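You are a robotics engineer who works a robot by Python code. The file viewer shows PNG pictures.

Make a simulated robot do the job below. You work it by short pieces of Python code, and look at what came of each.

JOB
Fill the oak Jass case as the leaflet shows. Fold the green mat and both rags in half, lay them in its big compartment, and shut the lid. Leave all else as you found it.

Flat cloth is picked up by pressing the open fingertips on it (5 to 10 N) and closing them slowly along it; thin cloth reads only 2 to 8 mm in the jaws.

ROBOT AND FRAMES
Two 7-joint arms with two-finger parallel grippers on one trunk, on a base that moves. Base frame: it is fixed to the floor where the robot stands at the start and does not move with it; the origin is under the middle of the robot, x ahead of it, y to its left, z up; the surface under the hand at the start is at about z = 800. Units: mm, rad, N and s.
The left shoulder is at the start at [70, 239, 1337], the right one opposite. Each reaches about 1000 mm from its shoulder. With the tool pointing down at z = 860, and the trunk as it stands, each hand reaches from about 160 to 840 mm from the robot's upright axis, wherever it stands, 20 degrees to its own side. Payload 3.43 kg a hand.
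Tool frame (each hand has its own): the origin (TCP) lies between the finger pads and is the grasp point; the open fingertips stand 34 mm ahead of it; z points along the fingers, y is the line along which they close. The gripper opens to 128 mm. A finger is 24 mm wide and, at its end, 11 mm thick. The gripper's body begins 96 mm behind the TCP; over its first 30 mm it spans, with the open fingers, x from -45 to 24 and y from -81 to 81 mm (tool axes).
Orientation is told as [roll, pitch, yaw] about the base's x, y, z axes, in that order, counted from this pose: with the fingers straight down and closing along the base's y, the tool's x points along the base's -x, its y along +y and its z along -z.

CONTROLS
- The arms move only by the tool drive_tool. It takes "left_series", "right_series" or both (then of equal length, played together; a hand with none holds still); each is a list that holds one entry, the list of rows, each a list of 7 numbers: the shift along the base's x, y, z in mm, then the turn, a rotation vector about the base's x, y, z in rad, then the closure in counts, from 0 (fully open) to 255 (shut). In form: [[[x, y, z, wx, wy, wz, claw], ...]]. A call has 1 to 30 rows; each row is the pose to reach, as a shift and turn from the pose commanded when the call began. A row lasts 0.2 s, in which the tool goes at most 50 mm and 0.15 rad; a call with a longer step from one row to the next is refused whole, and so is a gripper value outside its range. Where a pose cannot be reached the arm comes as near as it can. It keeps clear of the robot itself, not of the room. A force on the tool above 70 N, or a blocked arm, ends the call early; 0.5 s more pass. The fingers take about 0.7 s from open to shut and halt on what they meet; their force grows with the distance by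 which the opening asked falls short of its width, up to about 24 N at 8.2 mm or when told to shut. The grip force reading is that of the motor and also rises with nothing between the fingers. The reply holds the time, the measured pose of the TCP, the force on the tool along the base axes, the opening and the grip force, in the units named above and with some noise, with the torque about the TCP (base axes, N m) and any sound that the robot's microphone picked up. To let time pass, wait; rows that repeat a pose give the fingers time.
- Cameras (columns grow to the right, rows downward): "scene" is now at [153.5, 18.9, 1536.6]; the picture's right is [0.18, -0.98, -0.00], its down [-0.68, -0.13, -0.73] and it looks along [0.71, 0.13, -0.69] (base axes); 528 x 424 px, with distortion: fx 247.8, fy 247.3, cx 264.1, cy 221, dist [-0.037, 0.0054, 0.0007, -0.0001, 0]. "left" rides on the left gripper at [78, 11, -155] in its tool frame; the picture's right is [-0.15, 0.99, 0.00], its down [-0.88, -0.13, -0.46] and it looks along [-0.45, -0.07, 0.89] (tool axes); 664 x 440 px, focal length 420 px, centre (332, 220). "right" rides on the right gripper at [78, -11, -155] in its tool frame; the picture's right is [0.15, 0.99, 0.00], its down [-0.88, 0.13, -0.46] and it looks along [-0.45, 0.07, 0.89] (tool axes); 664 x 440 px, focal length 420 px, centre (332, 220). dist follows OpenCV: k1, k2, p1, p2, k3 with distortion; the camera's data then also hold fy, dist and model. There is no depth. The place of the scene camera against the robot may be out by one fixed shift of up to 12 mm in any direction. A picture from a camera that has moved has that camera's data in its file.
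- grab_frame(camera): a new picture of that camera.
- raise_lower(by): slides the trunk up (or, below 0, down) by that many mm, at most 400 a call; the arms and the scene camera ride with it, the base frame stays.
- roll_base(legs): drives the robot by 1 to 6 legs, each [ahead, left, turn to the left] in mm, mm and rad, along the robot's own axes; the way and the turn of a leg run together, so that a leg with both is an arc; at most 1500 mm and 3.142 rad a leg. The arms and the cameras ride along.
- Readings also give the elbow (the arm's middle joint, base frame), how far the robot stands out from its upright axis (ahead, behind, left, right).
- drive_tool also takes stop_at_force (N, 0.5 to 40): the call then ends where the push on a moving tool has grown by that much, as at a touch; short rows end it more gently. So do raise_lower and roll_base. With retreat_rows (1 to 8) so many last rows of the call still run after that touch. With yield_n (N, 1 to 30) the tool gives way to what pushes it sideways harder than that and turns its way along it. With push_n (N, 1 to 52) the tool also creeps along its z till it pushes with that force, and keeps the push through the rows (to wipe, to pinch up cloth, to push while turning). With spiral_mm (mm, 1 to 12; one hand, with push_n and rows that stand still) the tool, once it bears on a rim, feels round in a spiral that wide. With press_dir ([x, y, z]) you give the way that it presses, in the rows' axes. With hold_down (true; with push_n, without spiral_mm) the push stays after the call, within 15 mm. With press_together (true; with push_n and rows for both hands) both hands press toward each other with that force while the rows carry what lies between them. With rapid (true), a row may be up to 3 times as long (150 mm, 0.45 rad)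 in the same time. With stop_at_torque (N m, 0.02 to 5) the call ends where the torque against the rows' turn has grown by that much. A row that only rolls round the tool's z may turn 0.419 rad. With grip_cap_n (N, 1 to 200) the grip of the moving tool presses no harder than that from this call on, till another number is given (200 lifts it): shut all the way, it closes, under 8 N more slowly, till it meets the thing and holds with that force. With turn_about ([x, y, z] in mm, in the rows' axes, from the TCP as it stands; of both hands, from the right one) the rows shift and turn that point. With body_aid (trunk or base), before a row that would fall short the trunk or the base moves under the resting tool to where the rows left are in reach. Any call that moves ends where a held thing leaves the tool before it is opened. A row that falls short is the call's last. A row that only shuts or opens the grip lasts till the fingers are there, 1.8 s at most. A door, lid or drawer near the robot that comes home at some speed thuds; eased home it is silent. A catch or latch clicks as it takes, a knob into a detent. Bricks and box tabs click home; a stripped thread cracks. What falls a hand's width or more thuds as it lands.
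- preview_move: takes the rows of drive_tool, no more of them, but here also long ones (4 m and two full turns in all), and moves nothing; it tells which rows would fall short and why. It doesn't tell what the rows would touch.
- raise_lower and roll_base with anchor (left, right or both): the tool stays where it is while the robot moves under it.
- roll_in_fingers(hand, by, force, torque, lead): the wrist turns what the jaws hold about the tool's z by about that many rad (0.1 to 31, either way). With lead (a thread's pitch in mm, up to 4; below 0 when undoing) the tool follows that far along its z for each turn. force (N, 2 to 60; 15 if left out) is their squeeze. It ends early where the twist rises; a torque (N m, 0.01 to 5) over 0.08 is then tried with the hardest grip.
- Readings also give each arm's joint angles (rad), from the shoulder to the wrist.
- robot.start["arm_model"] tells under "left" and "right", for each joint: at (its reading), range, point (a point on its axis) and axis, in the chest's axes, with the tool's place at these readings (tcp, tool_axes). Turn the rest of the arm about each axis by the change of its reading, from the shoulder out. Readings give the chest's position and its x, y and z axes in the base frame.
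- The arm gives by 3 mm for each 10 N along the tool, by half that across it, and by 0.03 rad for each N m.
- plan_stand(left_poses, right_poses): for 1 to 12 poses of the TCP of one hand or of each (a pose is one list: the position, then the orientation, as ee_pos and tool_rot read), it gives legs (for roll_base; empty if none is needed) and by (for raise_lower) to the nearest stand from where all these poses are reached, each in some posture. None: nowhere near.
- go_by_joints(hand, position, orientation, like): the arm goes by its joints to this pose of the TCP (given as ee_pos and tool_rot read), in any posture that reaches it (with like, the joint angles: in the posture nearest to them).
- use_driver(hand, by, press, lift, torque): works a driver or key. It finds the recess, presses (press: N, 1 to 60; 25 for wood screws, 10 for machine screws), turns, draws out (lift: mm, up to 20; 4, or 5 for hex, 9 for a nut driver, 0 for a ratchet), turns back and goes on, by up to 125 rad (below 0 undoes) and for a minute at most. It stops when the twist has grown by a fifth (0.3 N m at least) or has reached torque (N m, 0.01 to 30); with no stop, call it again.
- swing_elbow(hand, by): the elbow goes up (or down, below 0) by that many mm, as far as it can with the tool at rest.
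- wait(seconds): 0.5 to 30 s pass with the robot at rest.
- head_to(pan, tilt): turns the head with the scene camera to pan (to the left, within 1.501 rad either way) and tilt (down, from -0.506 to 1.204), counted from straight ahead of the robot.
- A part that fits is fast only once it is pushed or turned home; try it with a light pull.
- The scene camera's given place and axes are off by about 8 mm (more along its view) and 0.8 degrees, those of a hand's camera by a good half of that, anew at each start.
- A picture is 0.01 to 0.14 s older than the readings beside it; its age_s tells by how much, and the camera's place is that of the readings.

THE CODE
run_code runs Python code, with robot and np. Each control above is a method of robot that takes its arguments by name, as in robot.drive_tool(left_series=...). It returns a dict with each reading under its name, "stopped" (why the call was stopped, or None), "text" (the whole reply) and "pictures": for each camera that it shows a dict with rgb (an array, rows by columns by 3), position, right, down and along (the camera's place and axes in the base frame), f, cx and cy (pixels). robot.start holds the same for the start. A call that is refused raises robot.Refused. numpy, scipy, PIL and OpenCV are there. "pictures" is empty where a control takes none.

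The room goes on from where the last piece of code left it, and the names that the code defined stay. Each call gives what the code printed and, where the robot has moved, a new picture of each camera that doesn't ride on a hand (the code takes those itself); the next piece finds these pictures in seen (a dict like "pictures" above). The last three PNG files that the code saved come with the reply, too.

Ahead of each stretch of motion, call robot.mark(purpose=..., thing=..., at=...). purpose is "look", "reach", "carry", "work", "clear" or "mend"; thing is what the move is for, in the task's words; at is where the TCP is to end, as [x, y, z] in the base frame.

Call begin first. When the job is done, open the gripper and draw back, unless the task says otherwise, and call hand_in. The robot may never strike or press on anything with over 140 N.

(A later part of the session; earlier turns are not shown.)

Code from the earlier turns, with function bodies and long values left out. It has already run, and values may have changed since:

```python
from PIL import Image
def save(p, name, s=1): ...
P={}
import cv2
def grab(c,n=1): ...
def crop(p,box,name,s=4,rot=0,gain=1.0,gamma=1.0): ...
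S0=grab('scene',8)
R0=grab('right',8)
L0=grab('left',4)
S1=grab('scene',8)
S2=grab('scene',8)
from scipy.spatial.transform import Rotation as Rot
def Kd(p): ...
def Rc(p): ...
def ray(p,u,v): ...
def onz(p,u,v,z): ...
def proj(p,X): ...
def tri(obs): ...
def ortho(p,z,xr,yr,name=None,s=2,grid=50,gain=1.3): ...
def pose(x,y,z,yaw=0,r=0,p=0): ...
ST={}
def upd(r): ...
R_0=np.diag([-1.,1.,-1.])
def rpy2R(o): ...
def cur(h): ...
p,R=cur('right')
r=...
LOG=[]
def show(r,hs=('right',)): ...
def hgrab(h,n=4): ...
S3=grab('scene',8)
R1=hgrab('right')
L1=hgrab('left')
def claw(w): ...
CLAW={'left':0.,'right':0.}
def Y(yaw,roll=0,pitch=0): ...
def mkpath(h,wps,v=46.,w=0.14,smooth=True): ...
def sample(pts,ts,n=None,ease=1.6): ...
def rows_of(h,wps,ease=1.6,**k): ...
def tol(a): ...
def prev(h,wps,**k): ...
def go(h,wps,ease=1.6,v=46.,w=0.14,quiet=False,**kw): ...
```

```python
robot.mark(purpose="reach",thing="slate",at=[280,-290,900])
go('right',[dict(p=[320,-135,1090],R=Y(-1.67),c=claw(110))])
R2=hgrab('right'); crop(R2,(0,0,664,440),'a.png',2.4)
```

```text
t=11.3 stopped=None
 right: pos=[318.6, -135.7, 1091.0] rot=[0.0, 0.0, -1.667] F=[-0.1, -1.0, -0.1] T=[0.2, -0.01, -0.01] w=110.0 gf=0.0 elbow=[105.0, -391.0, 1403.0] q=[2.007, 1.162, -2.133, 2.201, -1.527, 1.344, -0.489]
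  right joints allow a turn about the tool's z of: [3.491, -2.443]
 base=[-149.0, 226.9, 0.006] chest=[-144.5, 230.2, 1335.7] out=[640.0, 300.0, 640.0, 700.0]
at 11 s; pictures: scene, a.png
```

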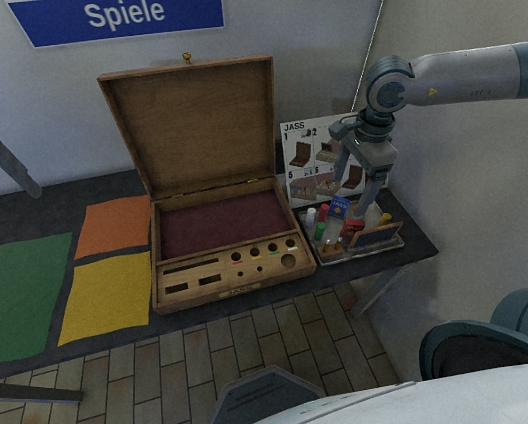

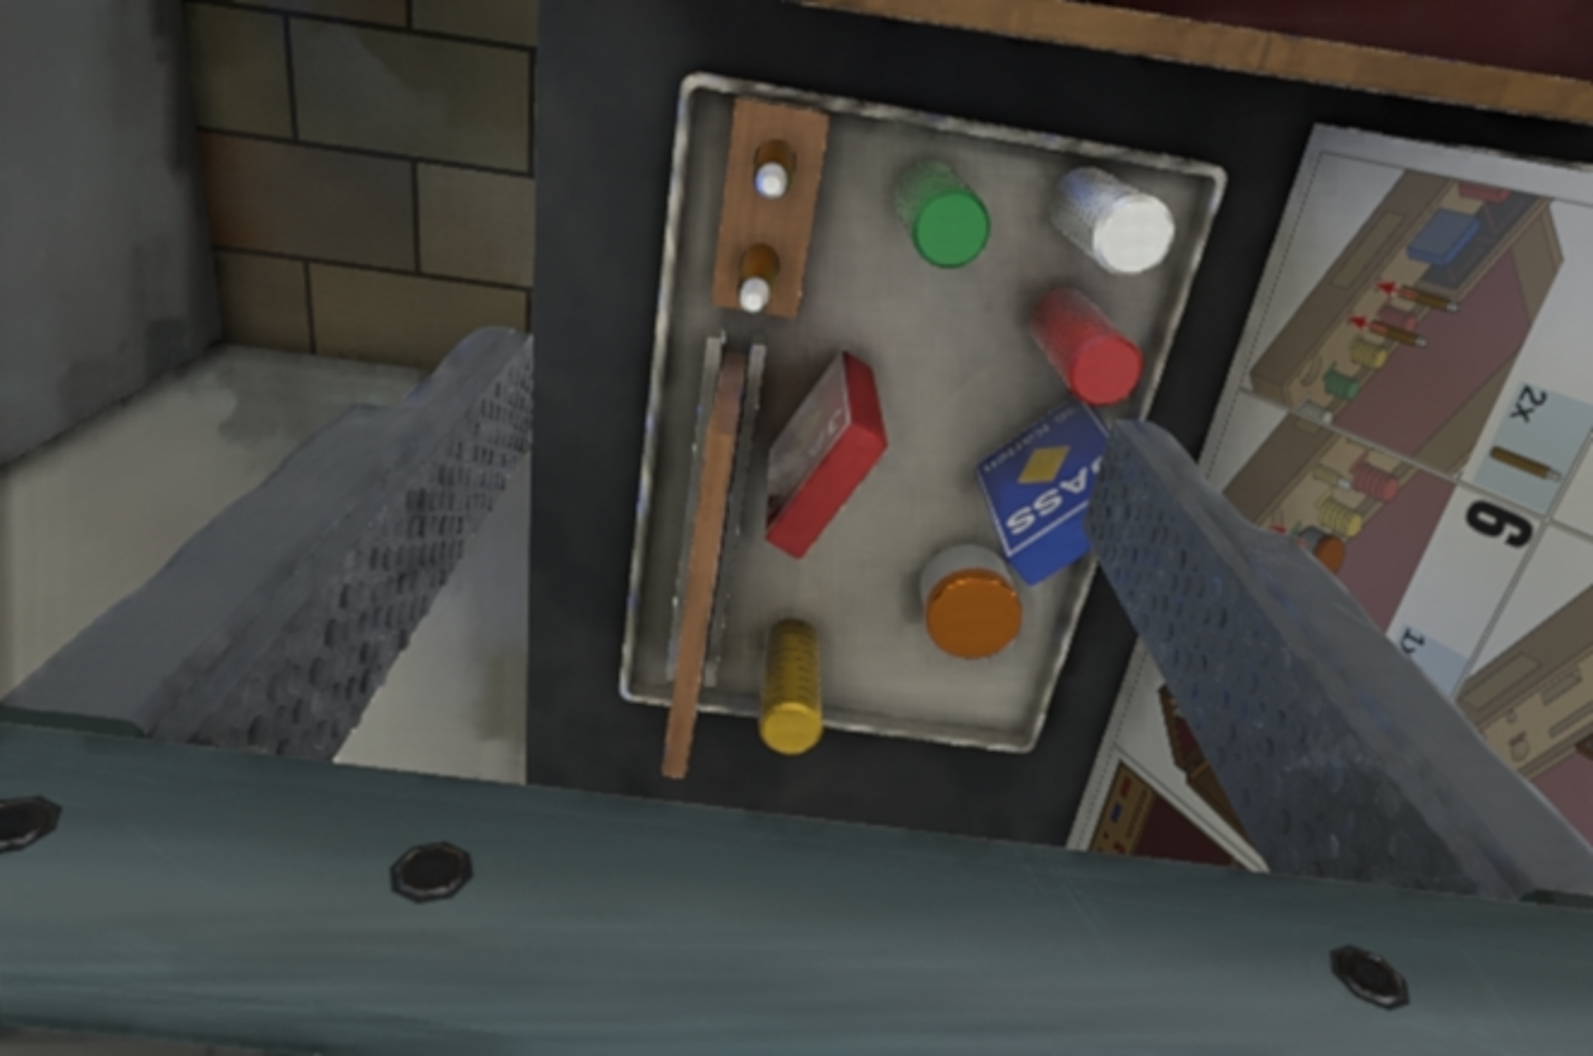

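```python
print('wall',onz(R2,222/2.4,345/2.4,0),onz(R2,430/2.4,370/2.4,0))
AM=robot.start['arm_model']
def fk(h,q,chest=None):
    m=AM[h]; T=np.eye(4); pts=[]
    for i in range(7):
        a=np.array(m['axis'][i]);a/=np.linalg.norm(a);pt=np.array(m['point'][i])
        pts.append((T@np.r_[pt,1])[:3])
        Ri=Rot.from_rotvec(a*(q[i]-m['at'][i])).as_matrix();Ti=np.eye(4);Ti[:3,:3]=Ri;Ti[:3,3]=pt-Ri@pt
        T=T@Ti
    tcp=(T@np.r_[m['tcp'],1])[:3];Rt=T[:3,:3]@np.array(m['tool_axes']).T
    C=np.array(ST['chest axes']).T; c=np.array(ST['chest position'] if chest is None else chest)
    return C@tcp+c,C@Rt,np.array(pts)@C.T+c
print(fk('right',ST['right_joint angles']))
from scipy.optimize import least_squares
def ik_path(h,targets,q=None,chest=None):
    q=np.array(ST[h+'_joint angles'] if q is None else q,float); out=[]
    for p,Rr in targets:
        for it in range(60):
            t,Rt,pts=fk(h,q,chest)
            e=np.r_[(np.array(p)-t)/1000,Rot.from_matrix(Rr.as_matrix()@R_0@Rt.T).as_rotvec()]
            if np.linalg.norm(e)<1e-4: break
            J=np.zeros((6,7))
            for i in range(7):
                dq=q.copy();dq[i]+=1e-4;t2,R2_,_=fk(h,dq,chest)
                J[:,i]=np.r_[(t2-t)/1000,Rot.from_matrix(R2_@Rt.T).as_rotvec()]/1e-4
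            d=np.linalg.pinv(J)@e; q=q+d*min(1,0.1/np.abs(d).max())
        out.append((q.copy(),pts[3].round()))
    return out
for o in ik_path('right',[([320,-135,1090],Y(-1.67))],q=AM['right']['at']): print('minnorm pred',o[0].round(2),o[1])
for o in ik_path('right',[([280,-290,1000],Y(-1.67)),([280,-290,900],Y(-1.67)),([330,-360,980],Y(-1.67)),([330,-360,880],Y(-1.67)),([375,290,1000],Y(-1.67))]): print(o[0].round(2),o[1])
```

```text
wall [-396.1309989  -469.08045174    0.        ] [-136.08570729 -489.26655066    0.        ]
(array([ 313.82114129, -136.53013946, 1092.70310212]), array([[ 9.57649811e-02,  9.95408600e-01,  2.01838517e-03],
       [ 9.95427853e-01, -9.57694125e-02,  4.48216533e-04],
       [ 6.41207860e-04,  1.96883759e-03, -1.00002849e+00]]), array([[ -79.7638    ,   66.17398   , 1335.93392   ],
       [ -79.78463178,  -10.02602304, 1335.91761483],
       [ -33.4909039 , -127.99333956, 1357.4352965 ],
       [ 104.66796177, -392.2135796 , 1402.55705042],
       [ 190.0688492 , -322.49887394, 1379.92503474],
       [ 313.28760056, -136.53174009, 1328.71025936],
       [ 313.40578233, -136.55509674, 1273.70857923]]))
minnorm pred [ 2.2   1.07 -2.41  2.18 -1.48  1.19 -0.5 ] [ 116. -376. 1448.]
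[ 1.93  1.47 -2.25  2.03 -1.68  1.27 -0.91] [  -8. -433. 1341.]
[ 1.73  1.35 -2.35  1.92 -1.78  0.97 -0.85] [  38. -423. 1331.]
[ 1.88  1.38 -2.28  1.72 -1.57  1.17 -1.15] [  26. -426. 1348.]
[ 1.67  1.27 -2.34  1.61 -1.56  0.89 -1.15] [  71. -412. 1328.]
[ 1.66  0.1  -1.96  1.72 -1.53  1.18  0.12] [ 349.  -22. 1363.]
at 11 s; pictures: none, as the robot has not moved
```

```python
robot.mark(purpose="reach",thing="slate",at=[319,-136,1091])
show(robot.roll_base(legs=[[0,110,0]],anchor='right'))
R3=hgrab('right')
for o in ik_path('right',[([280,-290,1000],Y(-1.67)),([280,-290,900],Y(-1.67)),([330,-360,980],Y(-1.67)),([330,-360,880],Y(-1.67)),([400,-310,850],Y(-1.67)),([375,290,1000],Y(-1.67))]): print(o[0].round(2),o[1])
crop(R3,(0,0,664,440),'a.png',2.4)
```

```text
t=14.3 stopped=None
 right: pos=[318.7, -135.9, 1091.1] rot=[0.0, 0.0, -1.667] F=[0.2, 0.3, -0.1] T=[-0.05, 0.05, -0.02] w=110.0 gf=0.2 elbow=[30.0, -313.0, 1373.0] q=[2.039, 1.367, -2.133, 2.054, -1.539, 1.435, -0.815]
 base=[-148.8, 339.0, -0.003] chest=[-144.7, 338.8, 1337.1] out=[630.0, 300.0, 640.0, 730.0]
[ 1.94  1.56 -2.23  1.77 -1.62  1.29 -1.25] [ -43. -329. 1330.]
[ 1.76  1.43 -2.37  1.67 -1.61  0.96 -1.24] [   4. -323. 1329.]
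[ 1.87  1.4  -2.29  1.41 -1.45  1.17 -1.5 ] [  20. -319. 1345.]
[ 1.62  1.28 -2.34  1.29 -1.31  0.89 -1.56] [  67. -305. 1321.]
[ 1.51  1.08 -2.31  1.15 -1.22  0.85 -1.52] [ 142. -267. 1301.]
[ 1.79  0.29 -2.15  1.9  -1.52  1.02  0.07] [ 333.    3. 1410.]
at 14 s; pictures: scene, a.png
```

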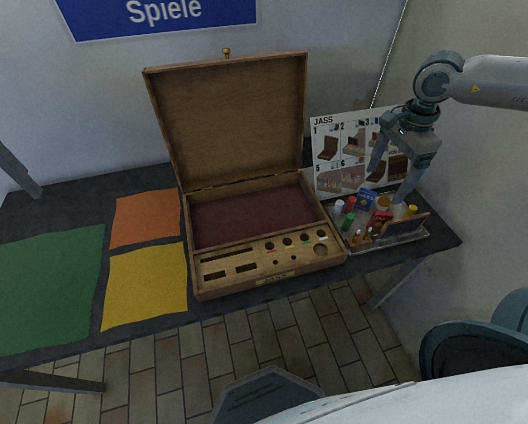

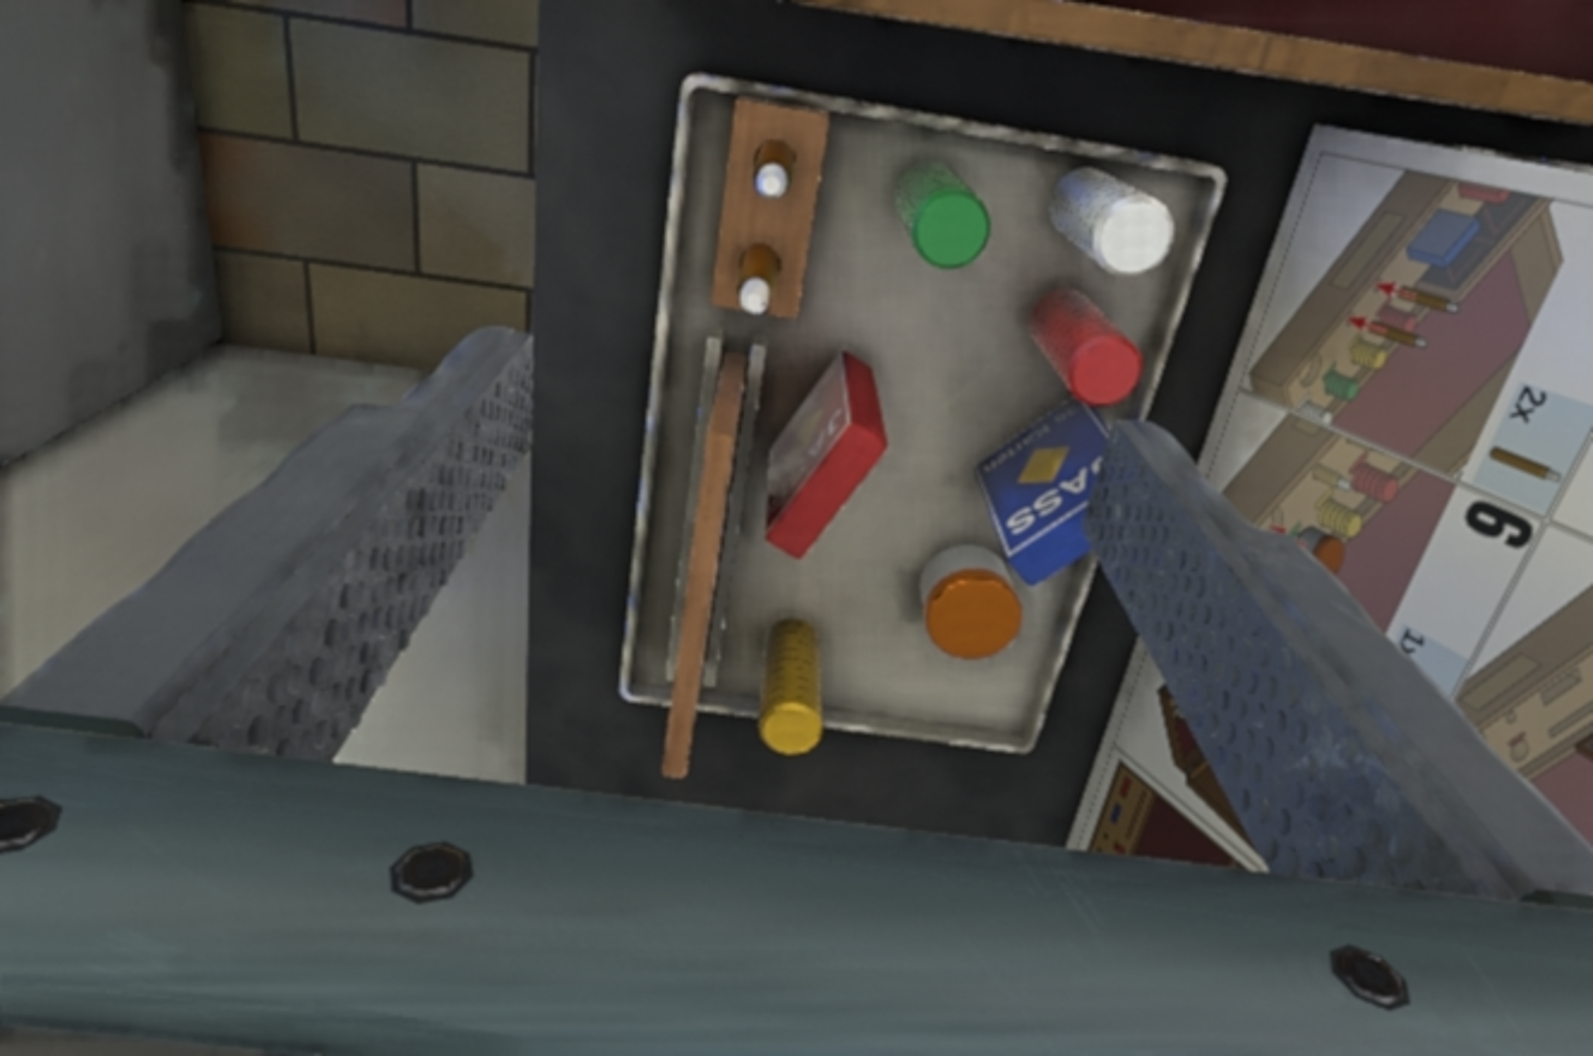

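```python
CAL={'right':np.zeros(6),'left':np.zeros(6),'scene':np.zeros(6)}
for p in (S0,S1,S2,S3): p['hand']='scene'
R0['hand']='right';L0['hand']='left'
def cal(p,c=None):
    c=CAL[p['hand']] if c is None else c
    q=dict(p);R=Rc(p)
    q['position']=np.array(p['position'])+R.T@c[:3]
    R2_=(R.T@Rot.from_rotvec(c[3:6]).as_matrix()).T
    q['right'],q['down'],q['along']=R2_
    return q
V=dict(R0=R0,R1=R1,R2=R2,L0=L0,L1=L1,S0=S0,S1=S1,S2=S2,S3=S3)
def o(v,u,w,s): return (v,(u+0.5)/s-0.5,(w+0.5)/s-0.5)
def ob(u,w): return ('S1',255+(u+.5)/10-.5,175+(w+.5)/10-.5)
PT={
'white':[o('R0',747,37,2),o('R1',343,238,2),o('R2',1133,234,2.4),ob(218,295),o('S3',935,634,3),o('S0',1030,1028,3)],
'red':[o('R0',663,23,2),o('R1',264,224,2),o('R2',1105,370,2.4),ob(388,265),o('S3',976,622,3),o('S0',1090,1040,3)],
'green':[o('R1',340,130,2),o('R2',951,229,2.4),ob(291,501),o('S3',965,676,3),o('S0',1036,1112,3)],
'yellow':[o('R2',791,728,2.4),ob(1108,463),o('S3',1161,650,3),o('S0',1356,1238,3)],
'tin':[o('R1',73,139,2),o('R2',972,617,2.4),ob(828,298),o('S3',1078,626,3),o('S0',1246,1115,3)],
'chalk1':[o('R1',356,16,2),o('R2',771,183,2.4),ob(312,724),o('S3',986,724,3)],
'chalk2':[o('R2',754,297,2.4),ob(465,708),o('S3',1020,716,3)],
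'hingeR':[o('R0',868,408,2),o('R1',528,541,2),o('L0',202,356,2),o('S0',895,806,3),o('S1',652,472,3),o('S3',758,543,3)],
'hingeL':[o('R0',1226,488,2),o('R1',873,609,2),o('L0',628,329,2),o('S0',654,757,3),o('S1',382,511,3),o('S3',532,588,3)],
'leafBL':[o('R0',765,182,2),o('R2',1314,124,2.4),o('S0',978,962,3),o('S1',775,583,3)],
'slotFL':[o('R1',1097,290,2),o('L1',358,159,2),o('S3',490,812,3)],
'slotFR':[o('R1',871,236,2),o('L1',99,178,2),o('S3',654,774,3)],
'orangeNL':[o('L1',838,335,2),o('L0',1193,60,2),o('R1',1318,520,2),o('S0',338,812,3),o('S2',763,565,3),o('S3',223,779,3)],
'orangeNR':[o('L1',510,348,2),o('L0',811,79,2)],
'matFR':[o('L1',866,483,2),o('L0',1195,253,2),o('S0',382,731,3),o('S2',818,519,3),o('S3',217,697,3)],
'yelNR':[o('R1',1231,114,2),o('S0',358,1119,3),o('S1',257,948,3),o('S2',684,797,3),o('S3',447,973,3)],
'hgreen':[o('R1',623,156,2),o('S0',822,1093,3),o('S1',673,738,3),o('S2',1049,1034,3),o('S3',819,742,3)],
'slateL':[o('R2',724,428,2.4),ob(660,662),o('S3',1068,699,3)],
'slateR':[o('R2',675,777,2.4),ob(1258,580),o('S3',1209,666,3)],
}
def BA(PT,verbose=True):
    names=list(PT); X0=[tri([(cal(V[v]),u,w) for v,u,w in PT[n]])[0] for n in names]
    hs=['right','left','scene']
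    def f(x):
        cs={h:x[6*i:6*i+6] for i,h in enumerate(hs)}; VV={k:cal(p,cs[p['hand']]) for k,p in V.items()}
        res=[]
        for j,n in enumerate(names):
            for v,u,w in PT[n]: res+=list((proj(VV[v],x[18+3*j:21+3*j])[0]-[u,w])/0.6)
        for h in hs:
            s=[3]*3+[0.007]*3 if h!='scene' else [9]*3+[0.012]*3
            res+=list(cs[h]/s)
        return np.array(res)
    x0=np.r_[np.concatenate([CAL[h] for h in hs]),np.ravel(X0)]
    s=least_squares(f,x0,loss='soft_l1',x_scale='jac'); x=s.x
    cov=np.linalg.inv(s.jac.T@s.jac); sd=np.sqrt(np.diag(cov))
    for i,h in enumerate(hs): CAL[h]=x[6*i:6*i+6]; print(h,CAL[h].round(4),sd[6*i:6*i+6].round(4))
    XX={}
    for j,n in enumerate(names):
        XX[n]=x[18+3*j:21+3*j]
        if verbose: print(n,XX[n].round(1),sd[18+3*j:21+3*j].round(1),[(v,)+tuple((proj(cal(V[v]),XX[n])[0]-[u,w]).round(1).tolist()) for v,u,w in PT[n]])
    return XX
XX=BA(PT)
```

```text
right [-2.4717e+00  3.4843e+00  9.2281e+00  5.1000e-03 -2.9000e-03 -7.1000e-03] [1.3647e+00 2.1095e+00 2.2285e+00 3.5000e-03 2.4000e-03 1.7000e-03]
left [-2.8680e-01 -1.4835e+00  3.3046e+00  6.5000e-03 -3.3000e-03 -1.9000e-03] [2.4050e+00 2.6316e+00 2.6832e+00 4.9000e-03 3.5000e-03 1.8000e-03]
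scene [-3.56800e+00  5.33100e+00  1.50641e+01  5.40000e-03 -1.90000e-03
  6.70000e-03] [1.9341e+00 2.5335e+00 1.8195e+00 3.5000e-03 2.4000e-03 1.6000e-03]
white [ 432.2 -125.8  875.4] [0.8 0.7 3.3] [('R0', 0.5, 0.6), ('R1', 0.3, -0.4), ('R2', 0.0, 0.4), ('S1', -0.1, 0.7), ('S3', 0.4, -0.2), ('S0', 0.4, 0.0)]
red [ 431.7 -175.   875.3] [0.6 0.8 3.1] [('R0', -0.2, -0.2), ('R1', 0.0, 0.2), ('R2', -0.1, -0.2), ('S1', -0.2, -0.0), ('S3', -0.0, -0.0), ('S0', 0.4, -0.4)]
green [ 368.2 -127.4  874.5] [1.  1.1 4.5] [('R1', -0.4, 0.2), ('R2', -0.0, -0.1), ('S1', -0.4, 0.4), ('S3', 0.1, 0.4), ('S0', 0.1, -0.1)]
yellow [ 323.1 -348.8  874.8] [1. 3. 5.] [('R2', -0.1, -0.1), ('S1', 0.4, 0.1), ('S3', 1.1, 0.3), ('S0', -0.3, -1.1)]
tin [ 403.6 -304.5  845.2] [1.5 3.  5.9] [('R1', 0.5, -0.2), ('R2', 0.0, 0.4), ('S1', -0.4, 0.1), ('S3', 0.7, 0.1), ('S0', 0.1, -0.3)]
chalk1 [ 304.6 -114.4  882.1] [0.6 0.9 3.9] [('R1', -0.2, -0.0), ('R2', 0.1, -0.1), ('S1', -0.2, 0.2), ('S3', -0.1, 0.1)]
chalk2 [ 300.1 -153.7  881.2] [0.8 1.2 4.5] [('R2', 0.0, -0.0), ('S1', -0.4, -0.2), ('S3', 0.7, 0.2)]
hingeR [651.7   5.7 861.4] [1.1 0.8 3. ] [('R0', 0.1, -0.1), ('R1', 0.0, -0.0), ('L0', 0.1, -0.0), ('S0', -0.0, -0.1), ('S1', 0.1, -0.3), ('S3', 0.6, -0.1)]
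hingeL [674.  284.8 861.3] [1.2 1.1 2.9] [('R0', 0.2, -0.4), ('R1', -0.1, -0.0), ('L0', 0.1, 0.3), ('S0', -0.0, -0.6), ('S1', 0.5, 0.0), ('S3', 0.1, 0.1)]
leafBL [518.8 -91.  804.8] [1.3 0.7 3.9] [('R0', -0.2, -0.3), ('R2', 0.1, 0.2), ('S0', -0.6, -0.3), ('S1', -0.6, 0.4)]
slotFL [398.9 370.  848.5] [0.9 1.  2.9] [('R1', -0.0, 0.2), ('L1', -0.1, -0.0), ('S3', -0.1, 0.5)]
slotFR [386.6 209.5 847.6] [0.9 0.8 3. ] [('R1', -0.1, 0.1), ('L1', -0.0, -0.1), ('S3', -0.2, -0.0)]
orangeNL [571.7 657.8 797.5] [1.4 1.6 3.1] [('L1', -0.2, -0.1), ('L0', -0.0, 0.2), ('R1', -0.0, 0.1), ('S0', -0.3, -0.0), ('S2', 0.1, -0.1), ('S3', -0.2, 0.8)]
orangeNR [547.7 420.5 797. ] [1.2 1.2 3.8] [('L1', 0.1, 0.1), ('L0', -0.1, -0.1)]
matFR [695.3 672.7 801.8] [1.8 1.7 3.5] [('L1', 0.1, -0.2), ('L0', -0.0, -0.1), ('S0', 0.3, 0.3), ('S2', 1.4, -0.6), ('S3', -0.2, -0.2)]
yelNR [279.3 440.5 798.2] [1.1 2.3 4.4] [('R1', -0.3, -0.3), ('S0', -0.8, -0.3), ('S1', -0.1, -0.3), ('S2', 0.5, 0.2), ('S3', -0.3, 0.1)]
hgreen [361.   40.9 846.8] [1.4 0.8 5.8] [('R1', -0.2, -0.1), ('S0', -0.2, -0.0), ('S1', -0.2, 0.0), ('S2', 0.5, -0.6), ('S3', -0.0, 0.8)]
slateL [ 291.9 -195.9  902.6] [0.8 1.7 4.4] [('R2', 0.1, 0.2), ('S1', -1.6, 0.6), ('S3', 0.2, -0.1)]
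slateR [ 274.5 -355.1  903.8] [0.9 2.7 4.3] [('R2', 0.0, 0.0), ('S1', -0.3, -0.1), ('S3', 0.3, 0.1)]
at 14 s; pictures: none, as the robot has not moved
```

```python
def toolcam(h,c=None):
    """camera dict in tool frame (nominal from start data)"""
    p=P[h]; t=np.array(robot.start[h+'_ee_pos']); Rt=rpy2R(robot.start[h+'_tool_rot']).as_matrix()@R_0
    q=dict(p); q['position']=Rt.T@(p['position']-t)
    for k in('right','down','along'): q[k]=Rt.T@p[k]
    q['hand']=h
    return cal(q,c)
for h in('right','left'):
    q=toolcam(h,np.zeros(6)); print(h,q['position'].round(2),q['right'].round(4),q['down'].round(4),q['along'].round(4))
    q=toolcam(h); print(h,q['position'].round(2),q['right'].round(4),q['down'].round(4),q['along'].round(4))
def zoom(p,box,s,marks=(),gain=1.3,ticks=10):
    a=p['rgb'][box[1]:box[3],box[0]:box[2]]
    im=cv2.resize(np.clip(a*gain,0,255).astype(np.uint8),None,fx=s,fy=s,interpolation=cv2.INTER_CUBIC)
    for pts,col in marks:
        for u,v in np.atleast_2d(pts):
            cv2.circle(im,(int(round(((u-box[0]+.5)*s-.5)*16)),int(round(((v-box[1]+.5)*s-.5)*16))),24,col,-1,cv2.LINE_AA,4)
    if ticks:
        for u in range(-(-box[0]//ticks)*ticks,box[2],ticks):
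            x=int((u-box[0]+.5)*s); cv2.line(im,(x,0),(x,6),(255,255,0),1); cv2.putText(im,str(u),(x-12,18),0,0.38,(255,255,0),1)
        for v in range(-(-box[1]//ticks)*ticks,box[3],ticks):
            y=int((v-box[1]+.5)*s); cv2.line(im,(0,y),(6,y),(255,255,0),1); cv2.putText(im,str(v),(8,y+4),0,0.38,(255,255,0),1)
    return im
def tile(ims,name,cols=2):
    H=max(i.shape[0] for i in ims);W=max(i.shape[1] for i in ims);rows=-(-len(ims)//cols)
    o_=np.zeros((H*rows,W*cols,3),np.uint8)
    for k,i in enumerate(ims): o_[k//cols*H:k//cols*H+i.shape[0],k%cols*W:k%cols*W+i.shape[1]]=i
    Image.fromarray(o_).save(name)
ims=[]
for p,w in((R1,127.9),(R2,110)):
    for sg in(-1,1):
        X=[[x,sg*w/2,z] for x in(-12,12) for z in(34,20,0)]
        a=proj(toolcam('right',np.zeros(6)),X);b=proj(toolcam('right'),X); c=b[[0,3]].mean(0).astype(int)
        ims.append(zoom(p,(c[0]-50,c[1]-40,c[0]+50,c[1]+50),7,[(a,(255,0,0)),(b,(0,255,0))],gain=1.7))
tile(ims,'a.png')
```

```text
right [  77.21  -11.1  -154.75] [1.457e-01 9.893e-01 4.000e-04] [-0.8803  0.1298 -0.4564] [-0.4516  0.0661  0.8898]
right [  69.62  -12.48 -148.13] [0.1506 0.9886 0.0062] [-0.8815  0.1372 -0.4518] [-0.4475  0.0626  0.8921]
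left [  78.09   11.05 -155.27] [-1.477e-01  9.890e-01 -9.000e-04] [-0.8801 -0.1319 -0.4561] [-0.4512 -0.0666  0.8899]
left [  77.94   10.74 -151.65] [-0.1475  0.9891  0.0029] [-0.8833 -0.1304 -0.4504] [-0.445  -0.069   0.8928]
at 14 s; pictures: a.png
```

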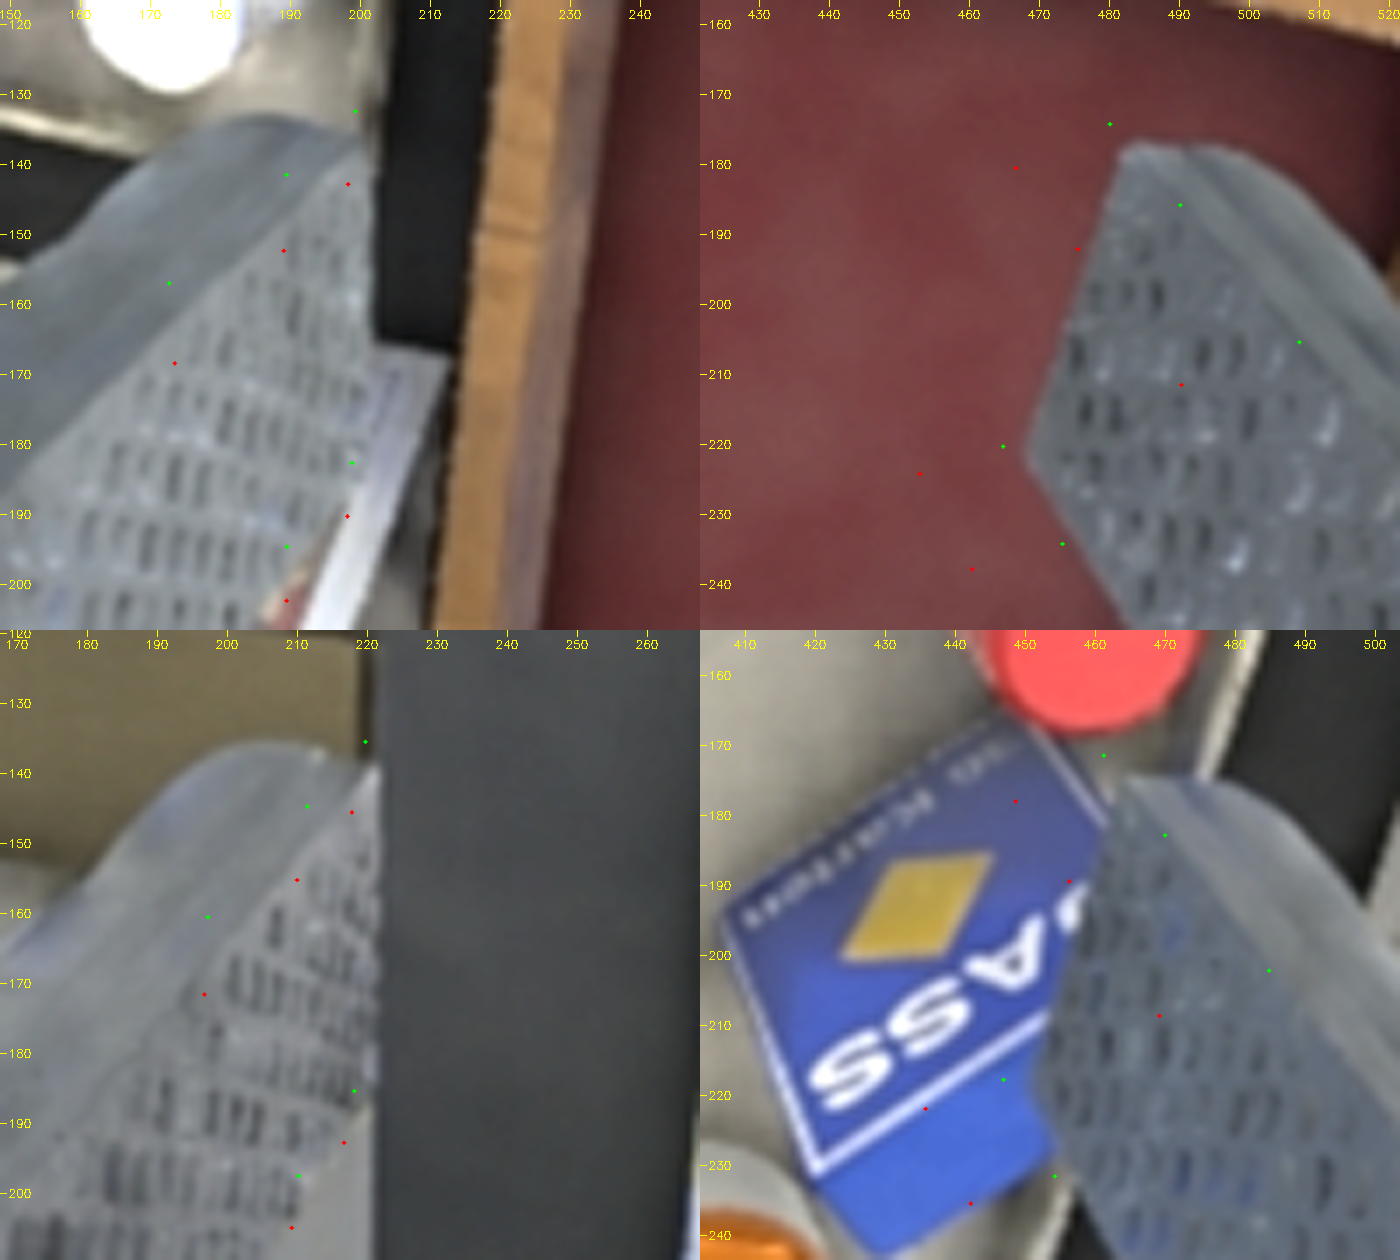

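```python
TC0={}
for h,sy in(('right',-1),('left',1)):
    q=toolcam(h,np.zeros(6)); TC0[h]=q
# nominal mount from the later readings (averaged)
def mount(p):
    Rt=rpy2R(p['rot']).as_matrix()@R_0
    return Rt.T@(p['position']-p['tcp']),Rc(p)@Rt
for p in(R1,R2,R3,L1): print(p['hand'],mount(p)[0].round(2),mount(p)[1].round(4).tolist())
ims=[]
for sg in(-1,1):
    X=[[x,sg*64,z] for x in(-11,11) for z in(34,20,0)]
    b=proj(toolcam('left'),X); c=b[[0,3]].mean(0).astype(int)
    ims.append(zoom(L1,(c[0]-50,c[1]-40,c[0]+50,c[1]+50),7,[(b,(0,255,0))],gain=1.4))
tile(ims,'a.png')
```

```text
right [  77.01  -11.41 -154.72] [[0.1452, 0.9894, -0.0011], [-0.8808, 0.1287, -0.4556], [-0.4507, 0.0671, 0.8902]]
right [  77.91  -10.93 -154.8 ] [[0.1449, 0.9894, 0.0006], [-0.8808, 0.1293, -0.4554], [-0.4507, 0.0654, 0.8903]]
right [  77.81  -10.92 -154.8 ] [[0.1455, 0.9894, 0.0007], [-0.8809, 0.1298, -0.4552], [-0.4504, 0.0656, 0.8904]]
left [  77.89   11.24 -155.37] [[-0.1481, 0.989, -0.0002], [-0.8805, -0.1319, -0.4554], [-0.4504, -0.0672, 0.8903]]
at 14 s; pictures: a.png
```

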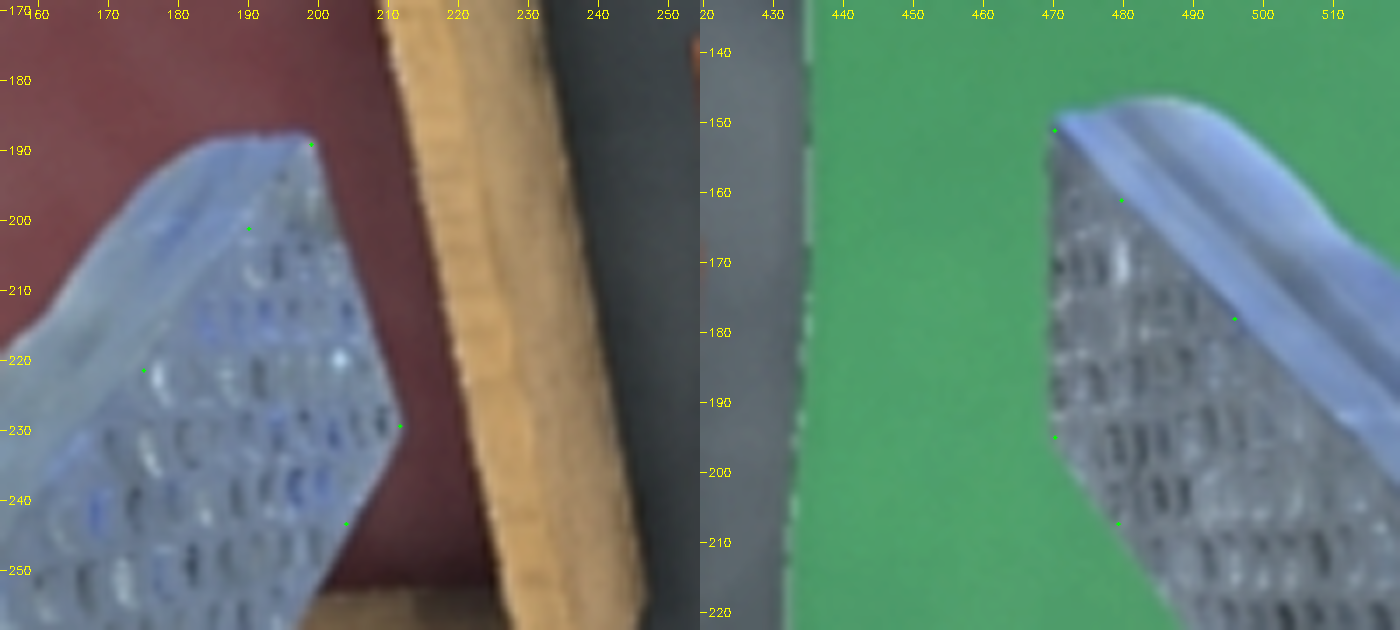

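```python
def mk(h,pos,M):
    return dict(position=np.array(pos,float),right=np.array(M[0]),down=np.array(M[1]),along=np.array(M[2]),f=420.3,cx=332.,cy=220.,hand=h)
TC0={'right':mk('right',[77.9,-11,-154.9],[[0.1455,0.9894,0.0],[-0.8809,0.1295,-0.4553],[-0.4505,0.0662,0.8903]]),
     'left':mk('left',[77.9,11,-155.1],[[-0.1470,0.9891,0.0],[-0.8806,-0.1309,-0.4554],[-0.4504,-0.0669,0.8903]])}
def toolcam(h,c=None): return cal(TC0[h],c)
FING=[('right',1,-1,127.9,202,137),('right',-1,-1,127.9,202,181),('right',1,1,127.9,481.7,177),('right',-1,1,127.9,467.7,221.5),
('right',1,-1,110,222,139),('right',-1,-1,110,221.5,184),('right',1,1,110,463,174),('right',-1,1,110,450.7,219),
('left',1,-1,127.9,199.3,188.3),('left',-1,-1,127.9,212.3,229.5),('left',1,1,127.9,470,149.5),('left',-1,1,127.9,469.5,195.5)]
def BA(PT,verbose=True):
    names=list(PT); X0=[tri([(cal(V[v]),u,w) for v,u,w in PT[n]])[0] for n in names]
    hs=['right','left','scene']
    def f(x):
        cs={h:x[6*i:6*i+6] for i,h in enumerate(hs)}; VV={k:cal(p,cs[p['hand']]) for k,p in V.items()}
        res=[]
        for j,n in enumerate(names):
            for v,u,w in PT[n]: res+=list((proj(VV[v],x[21+3*j:24+3*j])[0]-[u,w])/0.6)
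        TT={h:toolcam(h,cs[h]) for h in('left','right')}
        for h,sx,sy,w,u,v in FING: res+=list((proj(TT[h],[sx*x[18],sy*(w/2+x[19]),x[20]])[0]-[u,v])/0.6)
        res+=[(x[18]-11)/1,x[19]/0.3,(x[20]-34)/0.5]
        for h in hs:
            s=[4]*3+[0.007]*3 if h!='scene' else [9]*3+[0.012]*3
            res+=list(cs[h]/s)
        return np.array(res)
    x0=np.r_[np.concatenate([CAL[h] for h in hs]),11,0,34,np.ravel(X0)]
    s=least_squares(f,x0,loss='soft_l1',x_scale='jac'); x=s.x
    cov=np.linalg.inv(s.jac.T@s.jac); sd=np.sqrt(np.diag(cov))
    for i,h in enumerate(hs): CAL[h]=x[6*i:6*i+6]; print(h,CAL[h].round(4).tolist(),sd[6*i:6*i+6].round(4).tolist())
    print('finger',x[18:21].round(2))
    XX={}
    for j,n in enumerate(names):
        XX[n]=x[21+3*j:24+3*j]
        if verbose: print(n,XX[n].round(1),sd[21+3*j:24+3*j].round(1),[(v,)+tuple((proj(cal(V[v]),XX[n])[0]-[u,w]).round(1).tolist()) for v,u,w in PT[n]])
    return XX
XX=BA(PT)
tile([ortho(cal(R3),904,(250,330),(-380,-170),s=6,grid=10)],'a.png',1)
```

```text
right [-4.6293, 3.8376, 9.6697, 0.0069, 0.0002, -0.0054] [0.3052, 0.4255, 0.9668, 0.0013, 0.0012, 0.0011]
left [-0.1433, -0.9837, 2.8803, 0.0077, -0.0035, -0.0013] [0.4977, 0.5585, 1.0458, 0.0023, 0.002, 0.0015]
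scene [-2.7712, 6.4321, 14.9015, 0.006, -0.0027, 0.0077] [1.8123, 2.406, 1.122, 0.0032, 0.0023, 0.0014]
finger [11.27 -0.05 34.05]
white [ 431.7 -126.   874.4] [0.7 0.7 2.4] [('R0', 0.6, 0.5), ('R1', 0.3, -0.4), ('R2', 0.1, 0.5), ('S1', -0.1, 0.7), ('S3', 0.5, -0.2), ('S0', 0.4, 0.1)]
red [ 431.2 -175.3  874. ] [0.6 0.6 1.9] [('R0', -0.2, -0.2), ('R1', 0.0, 0.2), ('R2', -0.1, -0.2), ('S1', -0.2, 0.0), ('S3', -0.0, 0.1), ('S0', 0.5, -0.3)]
green [ 367.4 -127.3  874.5] [0.8 0.9 3.8] [('R1', -0.3, 0.0), ('R2', 0.1, -0.1), ('S1', -0.4, 0.4), ('S3', 0.1, 0.3), ('S0', 0.1, -0.1)]
yellow [ 322.2 -348.5  874.3] [0.8 2.8 4. ] [('R2', -0.1, -0.0), ('S1', 0.3, 0.1), ('S3', 1.1, 0.3), ('S0', -0.3, -0.9)]
tin [ 402.9 -304.5  844.3] [1.4 3.1 5.1] [('R1', 0.3, -0.2), ('R2', 0.1, 0.3), ('S1', -0.5, 0.1), ('S3', 0.7, 0.2), ('S0', 0.1, -0.3)]
chalk1 [ 303.8 -114.3  882.4] [0.5 0.7 3. ] [('R1', -0.1, -0.3), ('R2', 0.2, -0.0), ('S1', -0.2, 0.1), ('S3', -0.0, -0.0)]
chalk2 [ 299.2 -153.5  881.1] [0.5 1.1 3.8] [('R2', 0.0, -0.0), ('S1', -0.4, -0.2), ('S3', 0.7, 0.2)]
hingeR [651.3   5.4 860.9] [1.  0.7 1.7] [('R0', 0.1, -0.2), ('R1', -0.0, 0.3), ('L0', 0.2, -0.1), ('S0', 0.1, -0.2), ('S1', 0.1, -0.2), ('S3', 0.6, -0.1)]
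hingeL [673.7 284.8 861.2] [1.1 0.8 1.7] [('R0', 0.1, -0.6), ('R1', 0.2, 0.2), ('L0', 0.0, 0.3), ('S0', -0.0, -0.6), ('S1', 0.5, 0.1), ('S3', 0.1, 0.1)]
leafBL [518.4 -90.9 804.5] [1.1 0.6 3. ] [('R0', -0.0, -0.2), ('R2', 0.0, 0.3), ('S0', -0.6, -0.4), ('S1', -0.7, 0.3)]
slotFL [398.5 370.  848.5] [0.8 0.8 1.7] [('R1', -0.0, 0.2), ('L1', -0.1, 0.0), ('S3', -0.1, 0.5)]
slotFR [386.1 209.3 847.5] [0.8 0.8 1.8] [('R1', -0.1, 0.0), ('L1', 0.0, -0.1), ('S3', -0.1, -0.1)]
orangeNL [571.4 658.  798. ] [1.2 1.4 2. ] [('L1', -0.2, -0.0), ('L0', -0.1, 0.1), ('R1', -0.1, 0.1), ('S0', -0.3, -0.1), ('S2', -0.0, -0.2), ('S3', -0.3, 0.8)]
orangeNR [547.3 420.7 797.4] [1.1 1.  2.8] [('L1', 0.1, 0.1), ('L0', -0.1, -0.1)]
matFR [695.1 672.8 802.2] [1.7 1.5 2.6] [('L1', 0.2, -0.1), ('L0', -0.1, -0.2), ('S0', 0.3, 0.2), ('S2', 1.2, -0.7), ('S3', -0.2, -0.2)]
yelNR [278.7 440.4 798.9] [1.  2.2 3.7] [('R1', -0.4, -0.4), ('S0', -0.9, -0.3), ('S1', -0.1, -0.2), ('S2', 0.4, 0.0), ('S3', -0.3, 0.0)]
hgreen [360.5  40.7 846.5] [1.3 0.7 5.3] [('R1', -0.2, -0.1), ('S0', -0.1, -0.0), ('S1', -0.1, 0.0), ('S2', 0.4, -0.7), ('S3', 0.1, 0.7)]
slateL [ 290.9 -195.7  902.4] [0.5 1.6 3.8] [('R2', 0.1, 0.2), ('S1', -1.7, 0.6), ('S3', 0.2, -0.1)]
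slateR [ 273.5 -354.9  903.1] [0.7 2.7 3.4] [('R2', 0.0, 0.1), ('S1', -0.4, 0.0), ('S3', 0.3, 0.1)]
at 14 s; pictures: a.png
```

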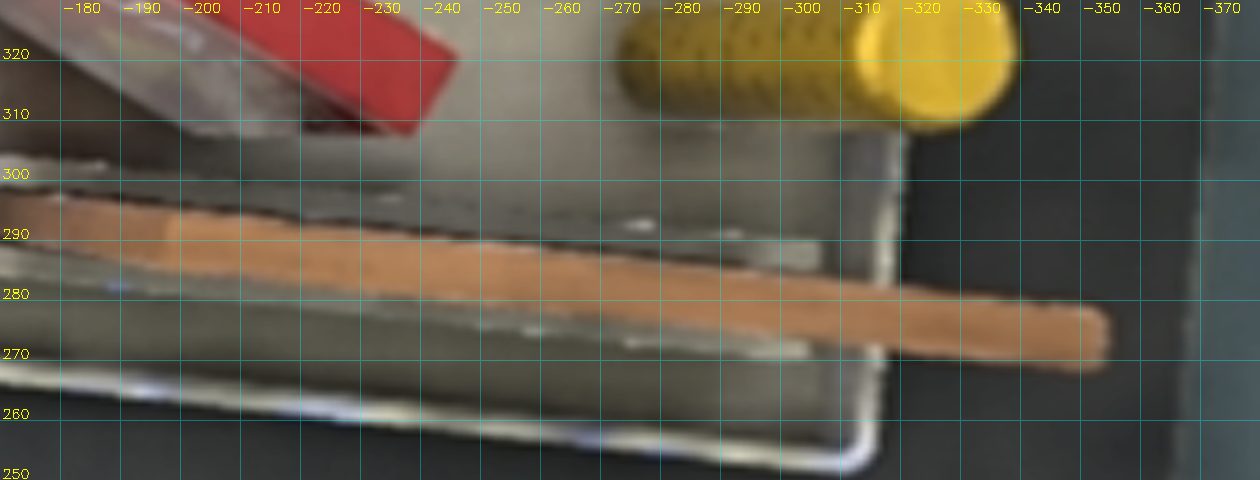

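```python
robot.mark(purpose="reach",thing="slate",at=[282,-276,897])
go('right',[dict(p=[284,-268,1000],R=Y(-1.676),c=claw(45)),dict(p=[282,-276,965],c=claw(34),v=30)])
R4=hgrab('right'); V['R4']=R4
crop(R4,(0,0,664,440),'a.png',2.4)
tile([ortho(cal(R4),903,(250,330),(-380,-170),s=6,grid=10)],'b.png',1)
```

```text
t=16.1 stopped=None
 right: pos=[281.8, -276.3, 964.8] rot=[0.002, 0.003, -1.672] F=[-0.7, -0.4, 0.5] T=[0.08, -0.12, -0.01] w=33.9 gf=0.1 elbow=[-32.0, -327.0, 1329.0] q=[1.81, 1.531, -2.194, 1.785, -1.648, 1.187, -1.204]
  right joints allow a turn about the tool's z of: [4.189, -1.745]
 base=[-148.8, 339.0, -0.003] chest=[-145.0, 338.6, 1337.1] out=[630.0, 300.0, 640.0, 730.0]
at 16 s; pictures: scene, a.png, b.png
```

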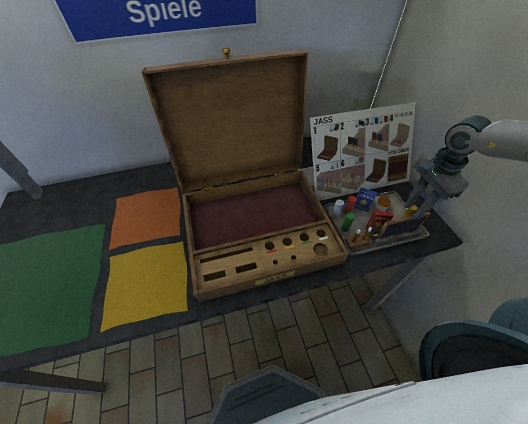

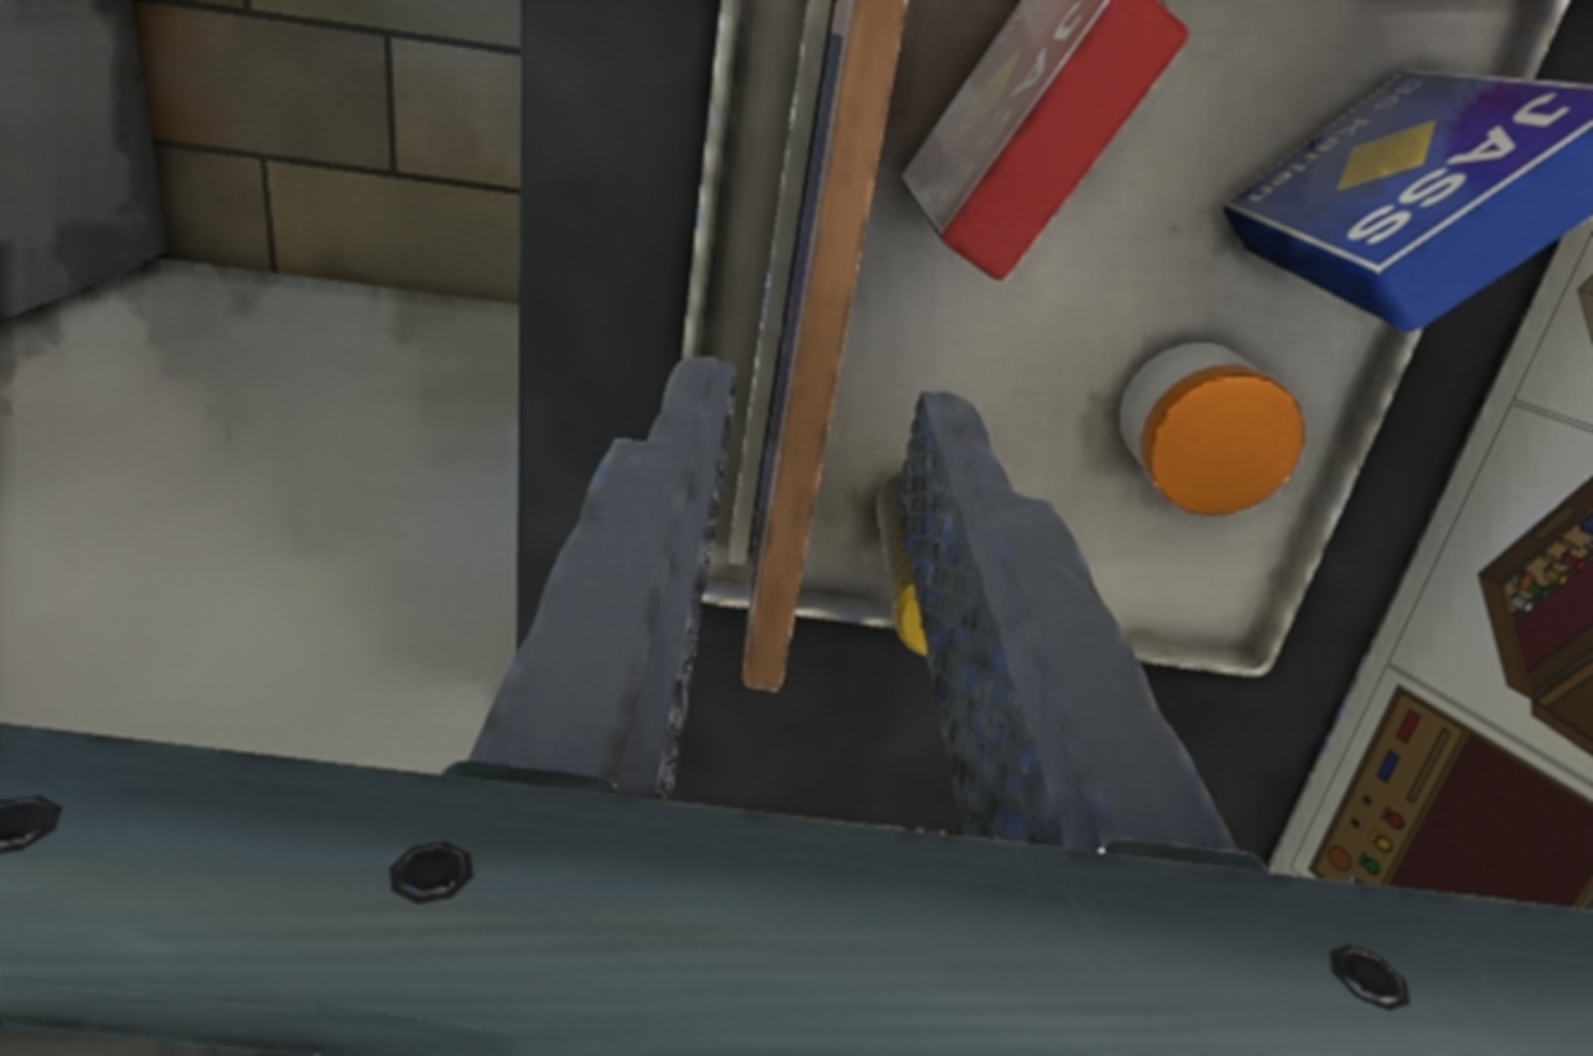

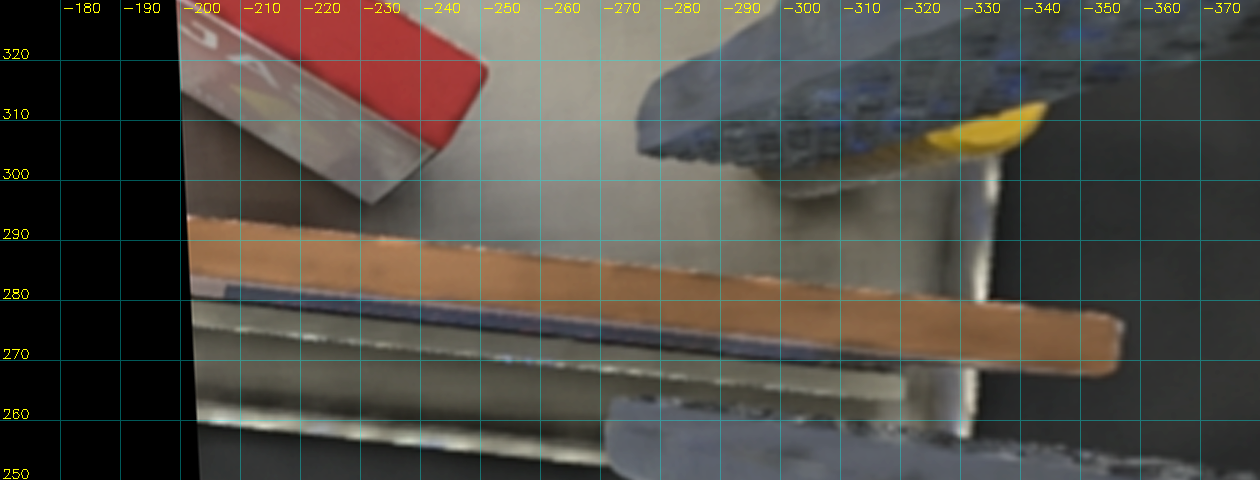

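```python
PT['slateR'].append(o('R4',762,689,2.4)); PT['tin'].append(o('R4',1225,444,2.4))
XX=BA(PT,False); print(XX['slateR'],XX['slateL'],XX['tin'])
go('right',[dict(p=[281,-276.5,896],R=Y(-1.676),c=claw(28),v=25)])
def grip(h,c=255,n=2,**kw):
    r=robot.drive_tool(**{h+'_series':[[[0,0,0,0,0,0,float(c)]]*n]},**kw); CLAW[h]=float(c); return show(r,(h,))
grip('right',255,1)
G1=hgrab('right'); crop(G1,(0,0,664,440),'a.png',2.4)
```

```text
right [-4.5024, 3.6669, 9.5448, 0.0064, -0.0003, -0.0054] [0.3009, 0.4216, 0.9542, 0.0013, 0.0012, 0.001]
left [-0.0493, -1.1704, 2.7896, 0.0068, -0.0039, -0.0012] [0.5021, 0.5535, 1.0347, 0.0023, 0.0021, 0.0015]
scene [-2.8946, 6.3984, 14.3528, 0.0059, -0.002, 0.0084] [1.8937, 2.4211, 1.1368, 0.0032, 0.0023, 0.0014]
finger [11.3  -0.   34.11]
[ 272.79704521 -357.41262027  901.39305903] [ 290.83102969 -195.9871507   901.967713  ] [ 404.86006886 -309.65679138  836.89792443]
t=17.7 stopped=None
 right: pos=[281.2, -276.4, 896.0] rot=[-0.003, -0.005, -1.681] F=[-0.9, 0.3, 0.9] T=[-0.05, -0.15, 0.0] w=28.1 gf=0.0 elbow=[-0.0, -322.0, 1320.0] q=[1.604, 1.45, -2.183, 1.709, -1.662, 0.998, -1.175]
  right joints allow a turn about the tool's z of: [4.189, -1.745]
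 base=[-148.8, 339.0, -0.003] chest=[-145.0, 338.7, 1335.3] out=[630.0, 300.0, 640.0, 730.0]
t=18.9 stopped=None
 right: pos=[280.8, -275.9, 896.0] rot=[-0.005, -0.003, -1.681] F=[-0.5, 0.1, 1.0] T=[-0.02, -0.09, 0.0] w=9.8 gf=23.6 elbow=[-1.0, -322.0, 1319.0] q=[1.604, 1.45, -2.183, 1.71, -1.662, 1.0, -1.175]
  left_mean force: [-0.14, -0.21, 0.1]
  right_mean force: [-0.68, 0.24, 1.08]
  right joints allow a turn about the tool's z of: [4.189, -1.745]
 base=[-148.8, 339.0, -0.003] chest=[-144.8, 338.5, 1335.3] out=[640.0, 300.0, 640.0, 730.0]
at 19 s; pictures: scene, a.png
```

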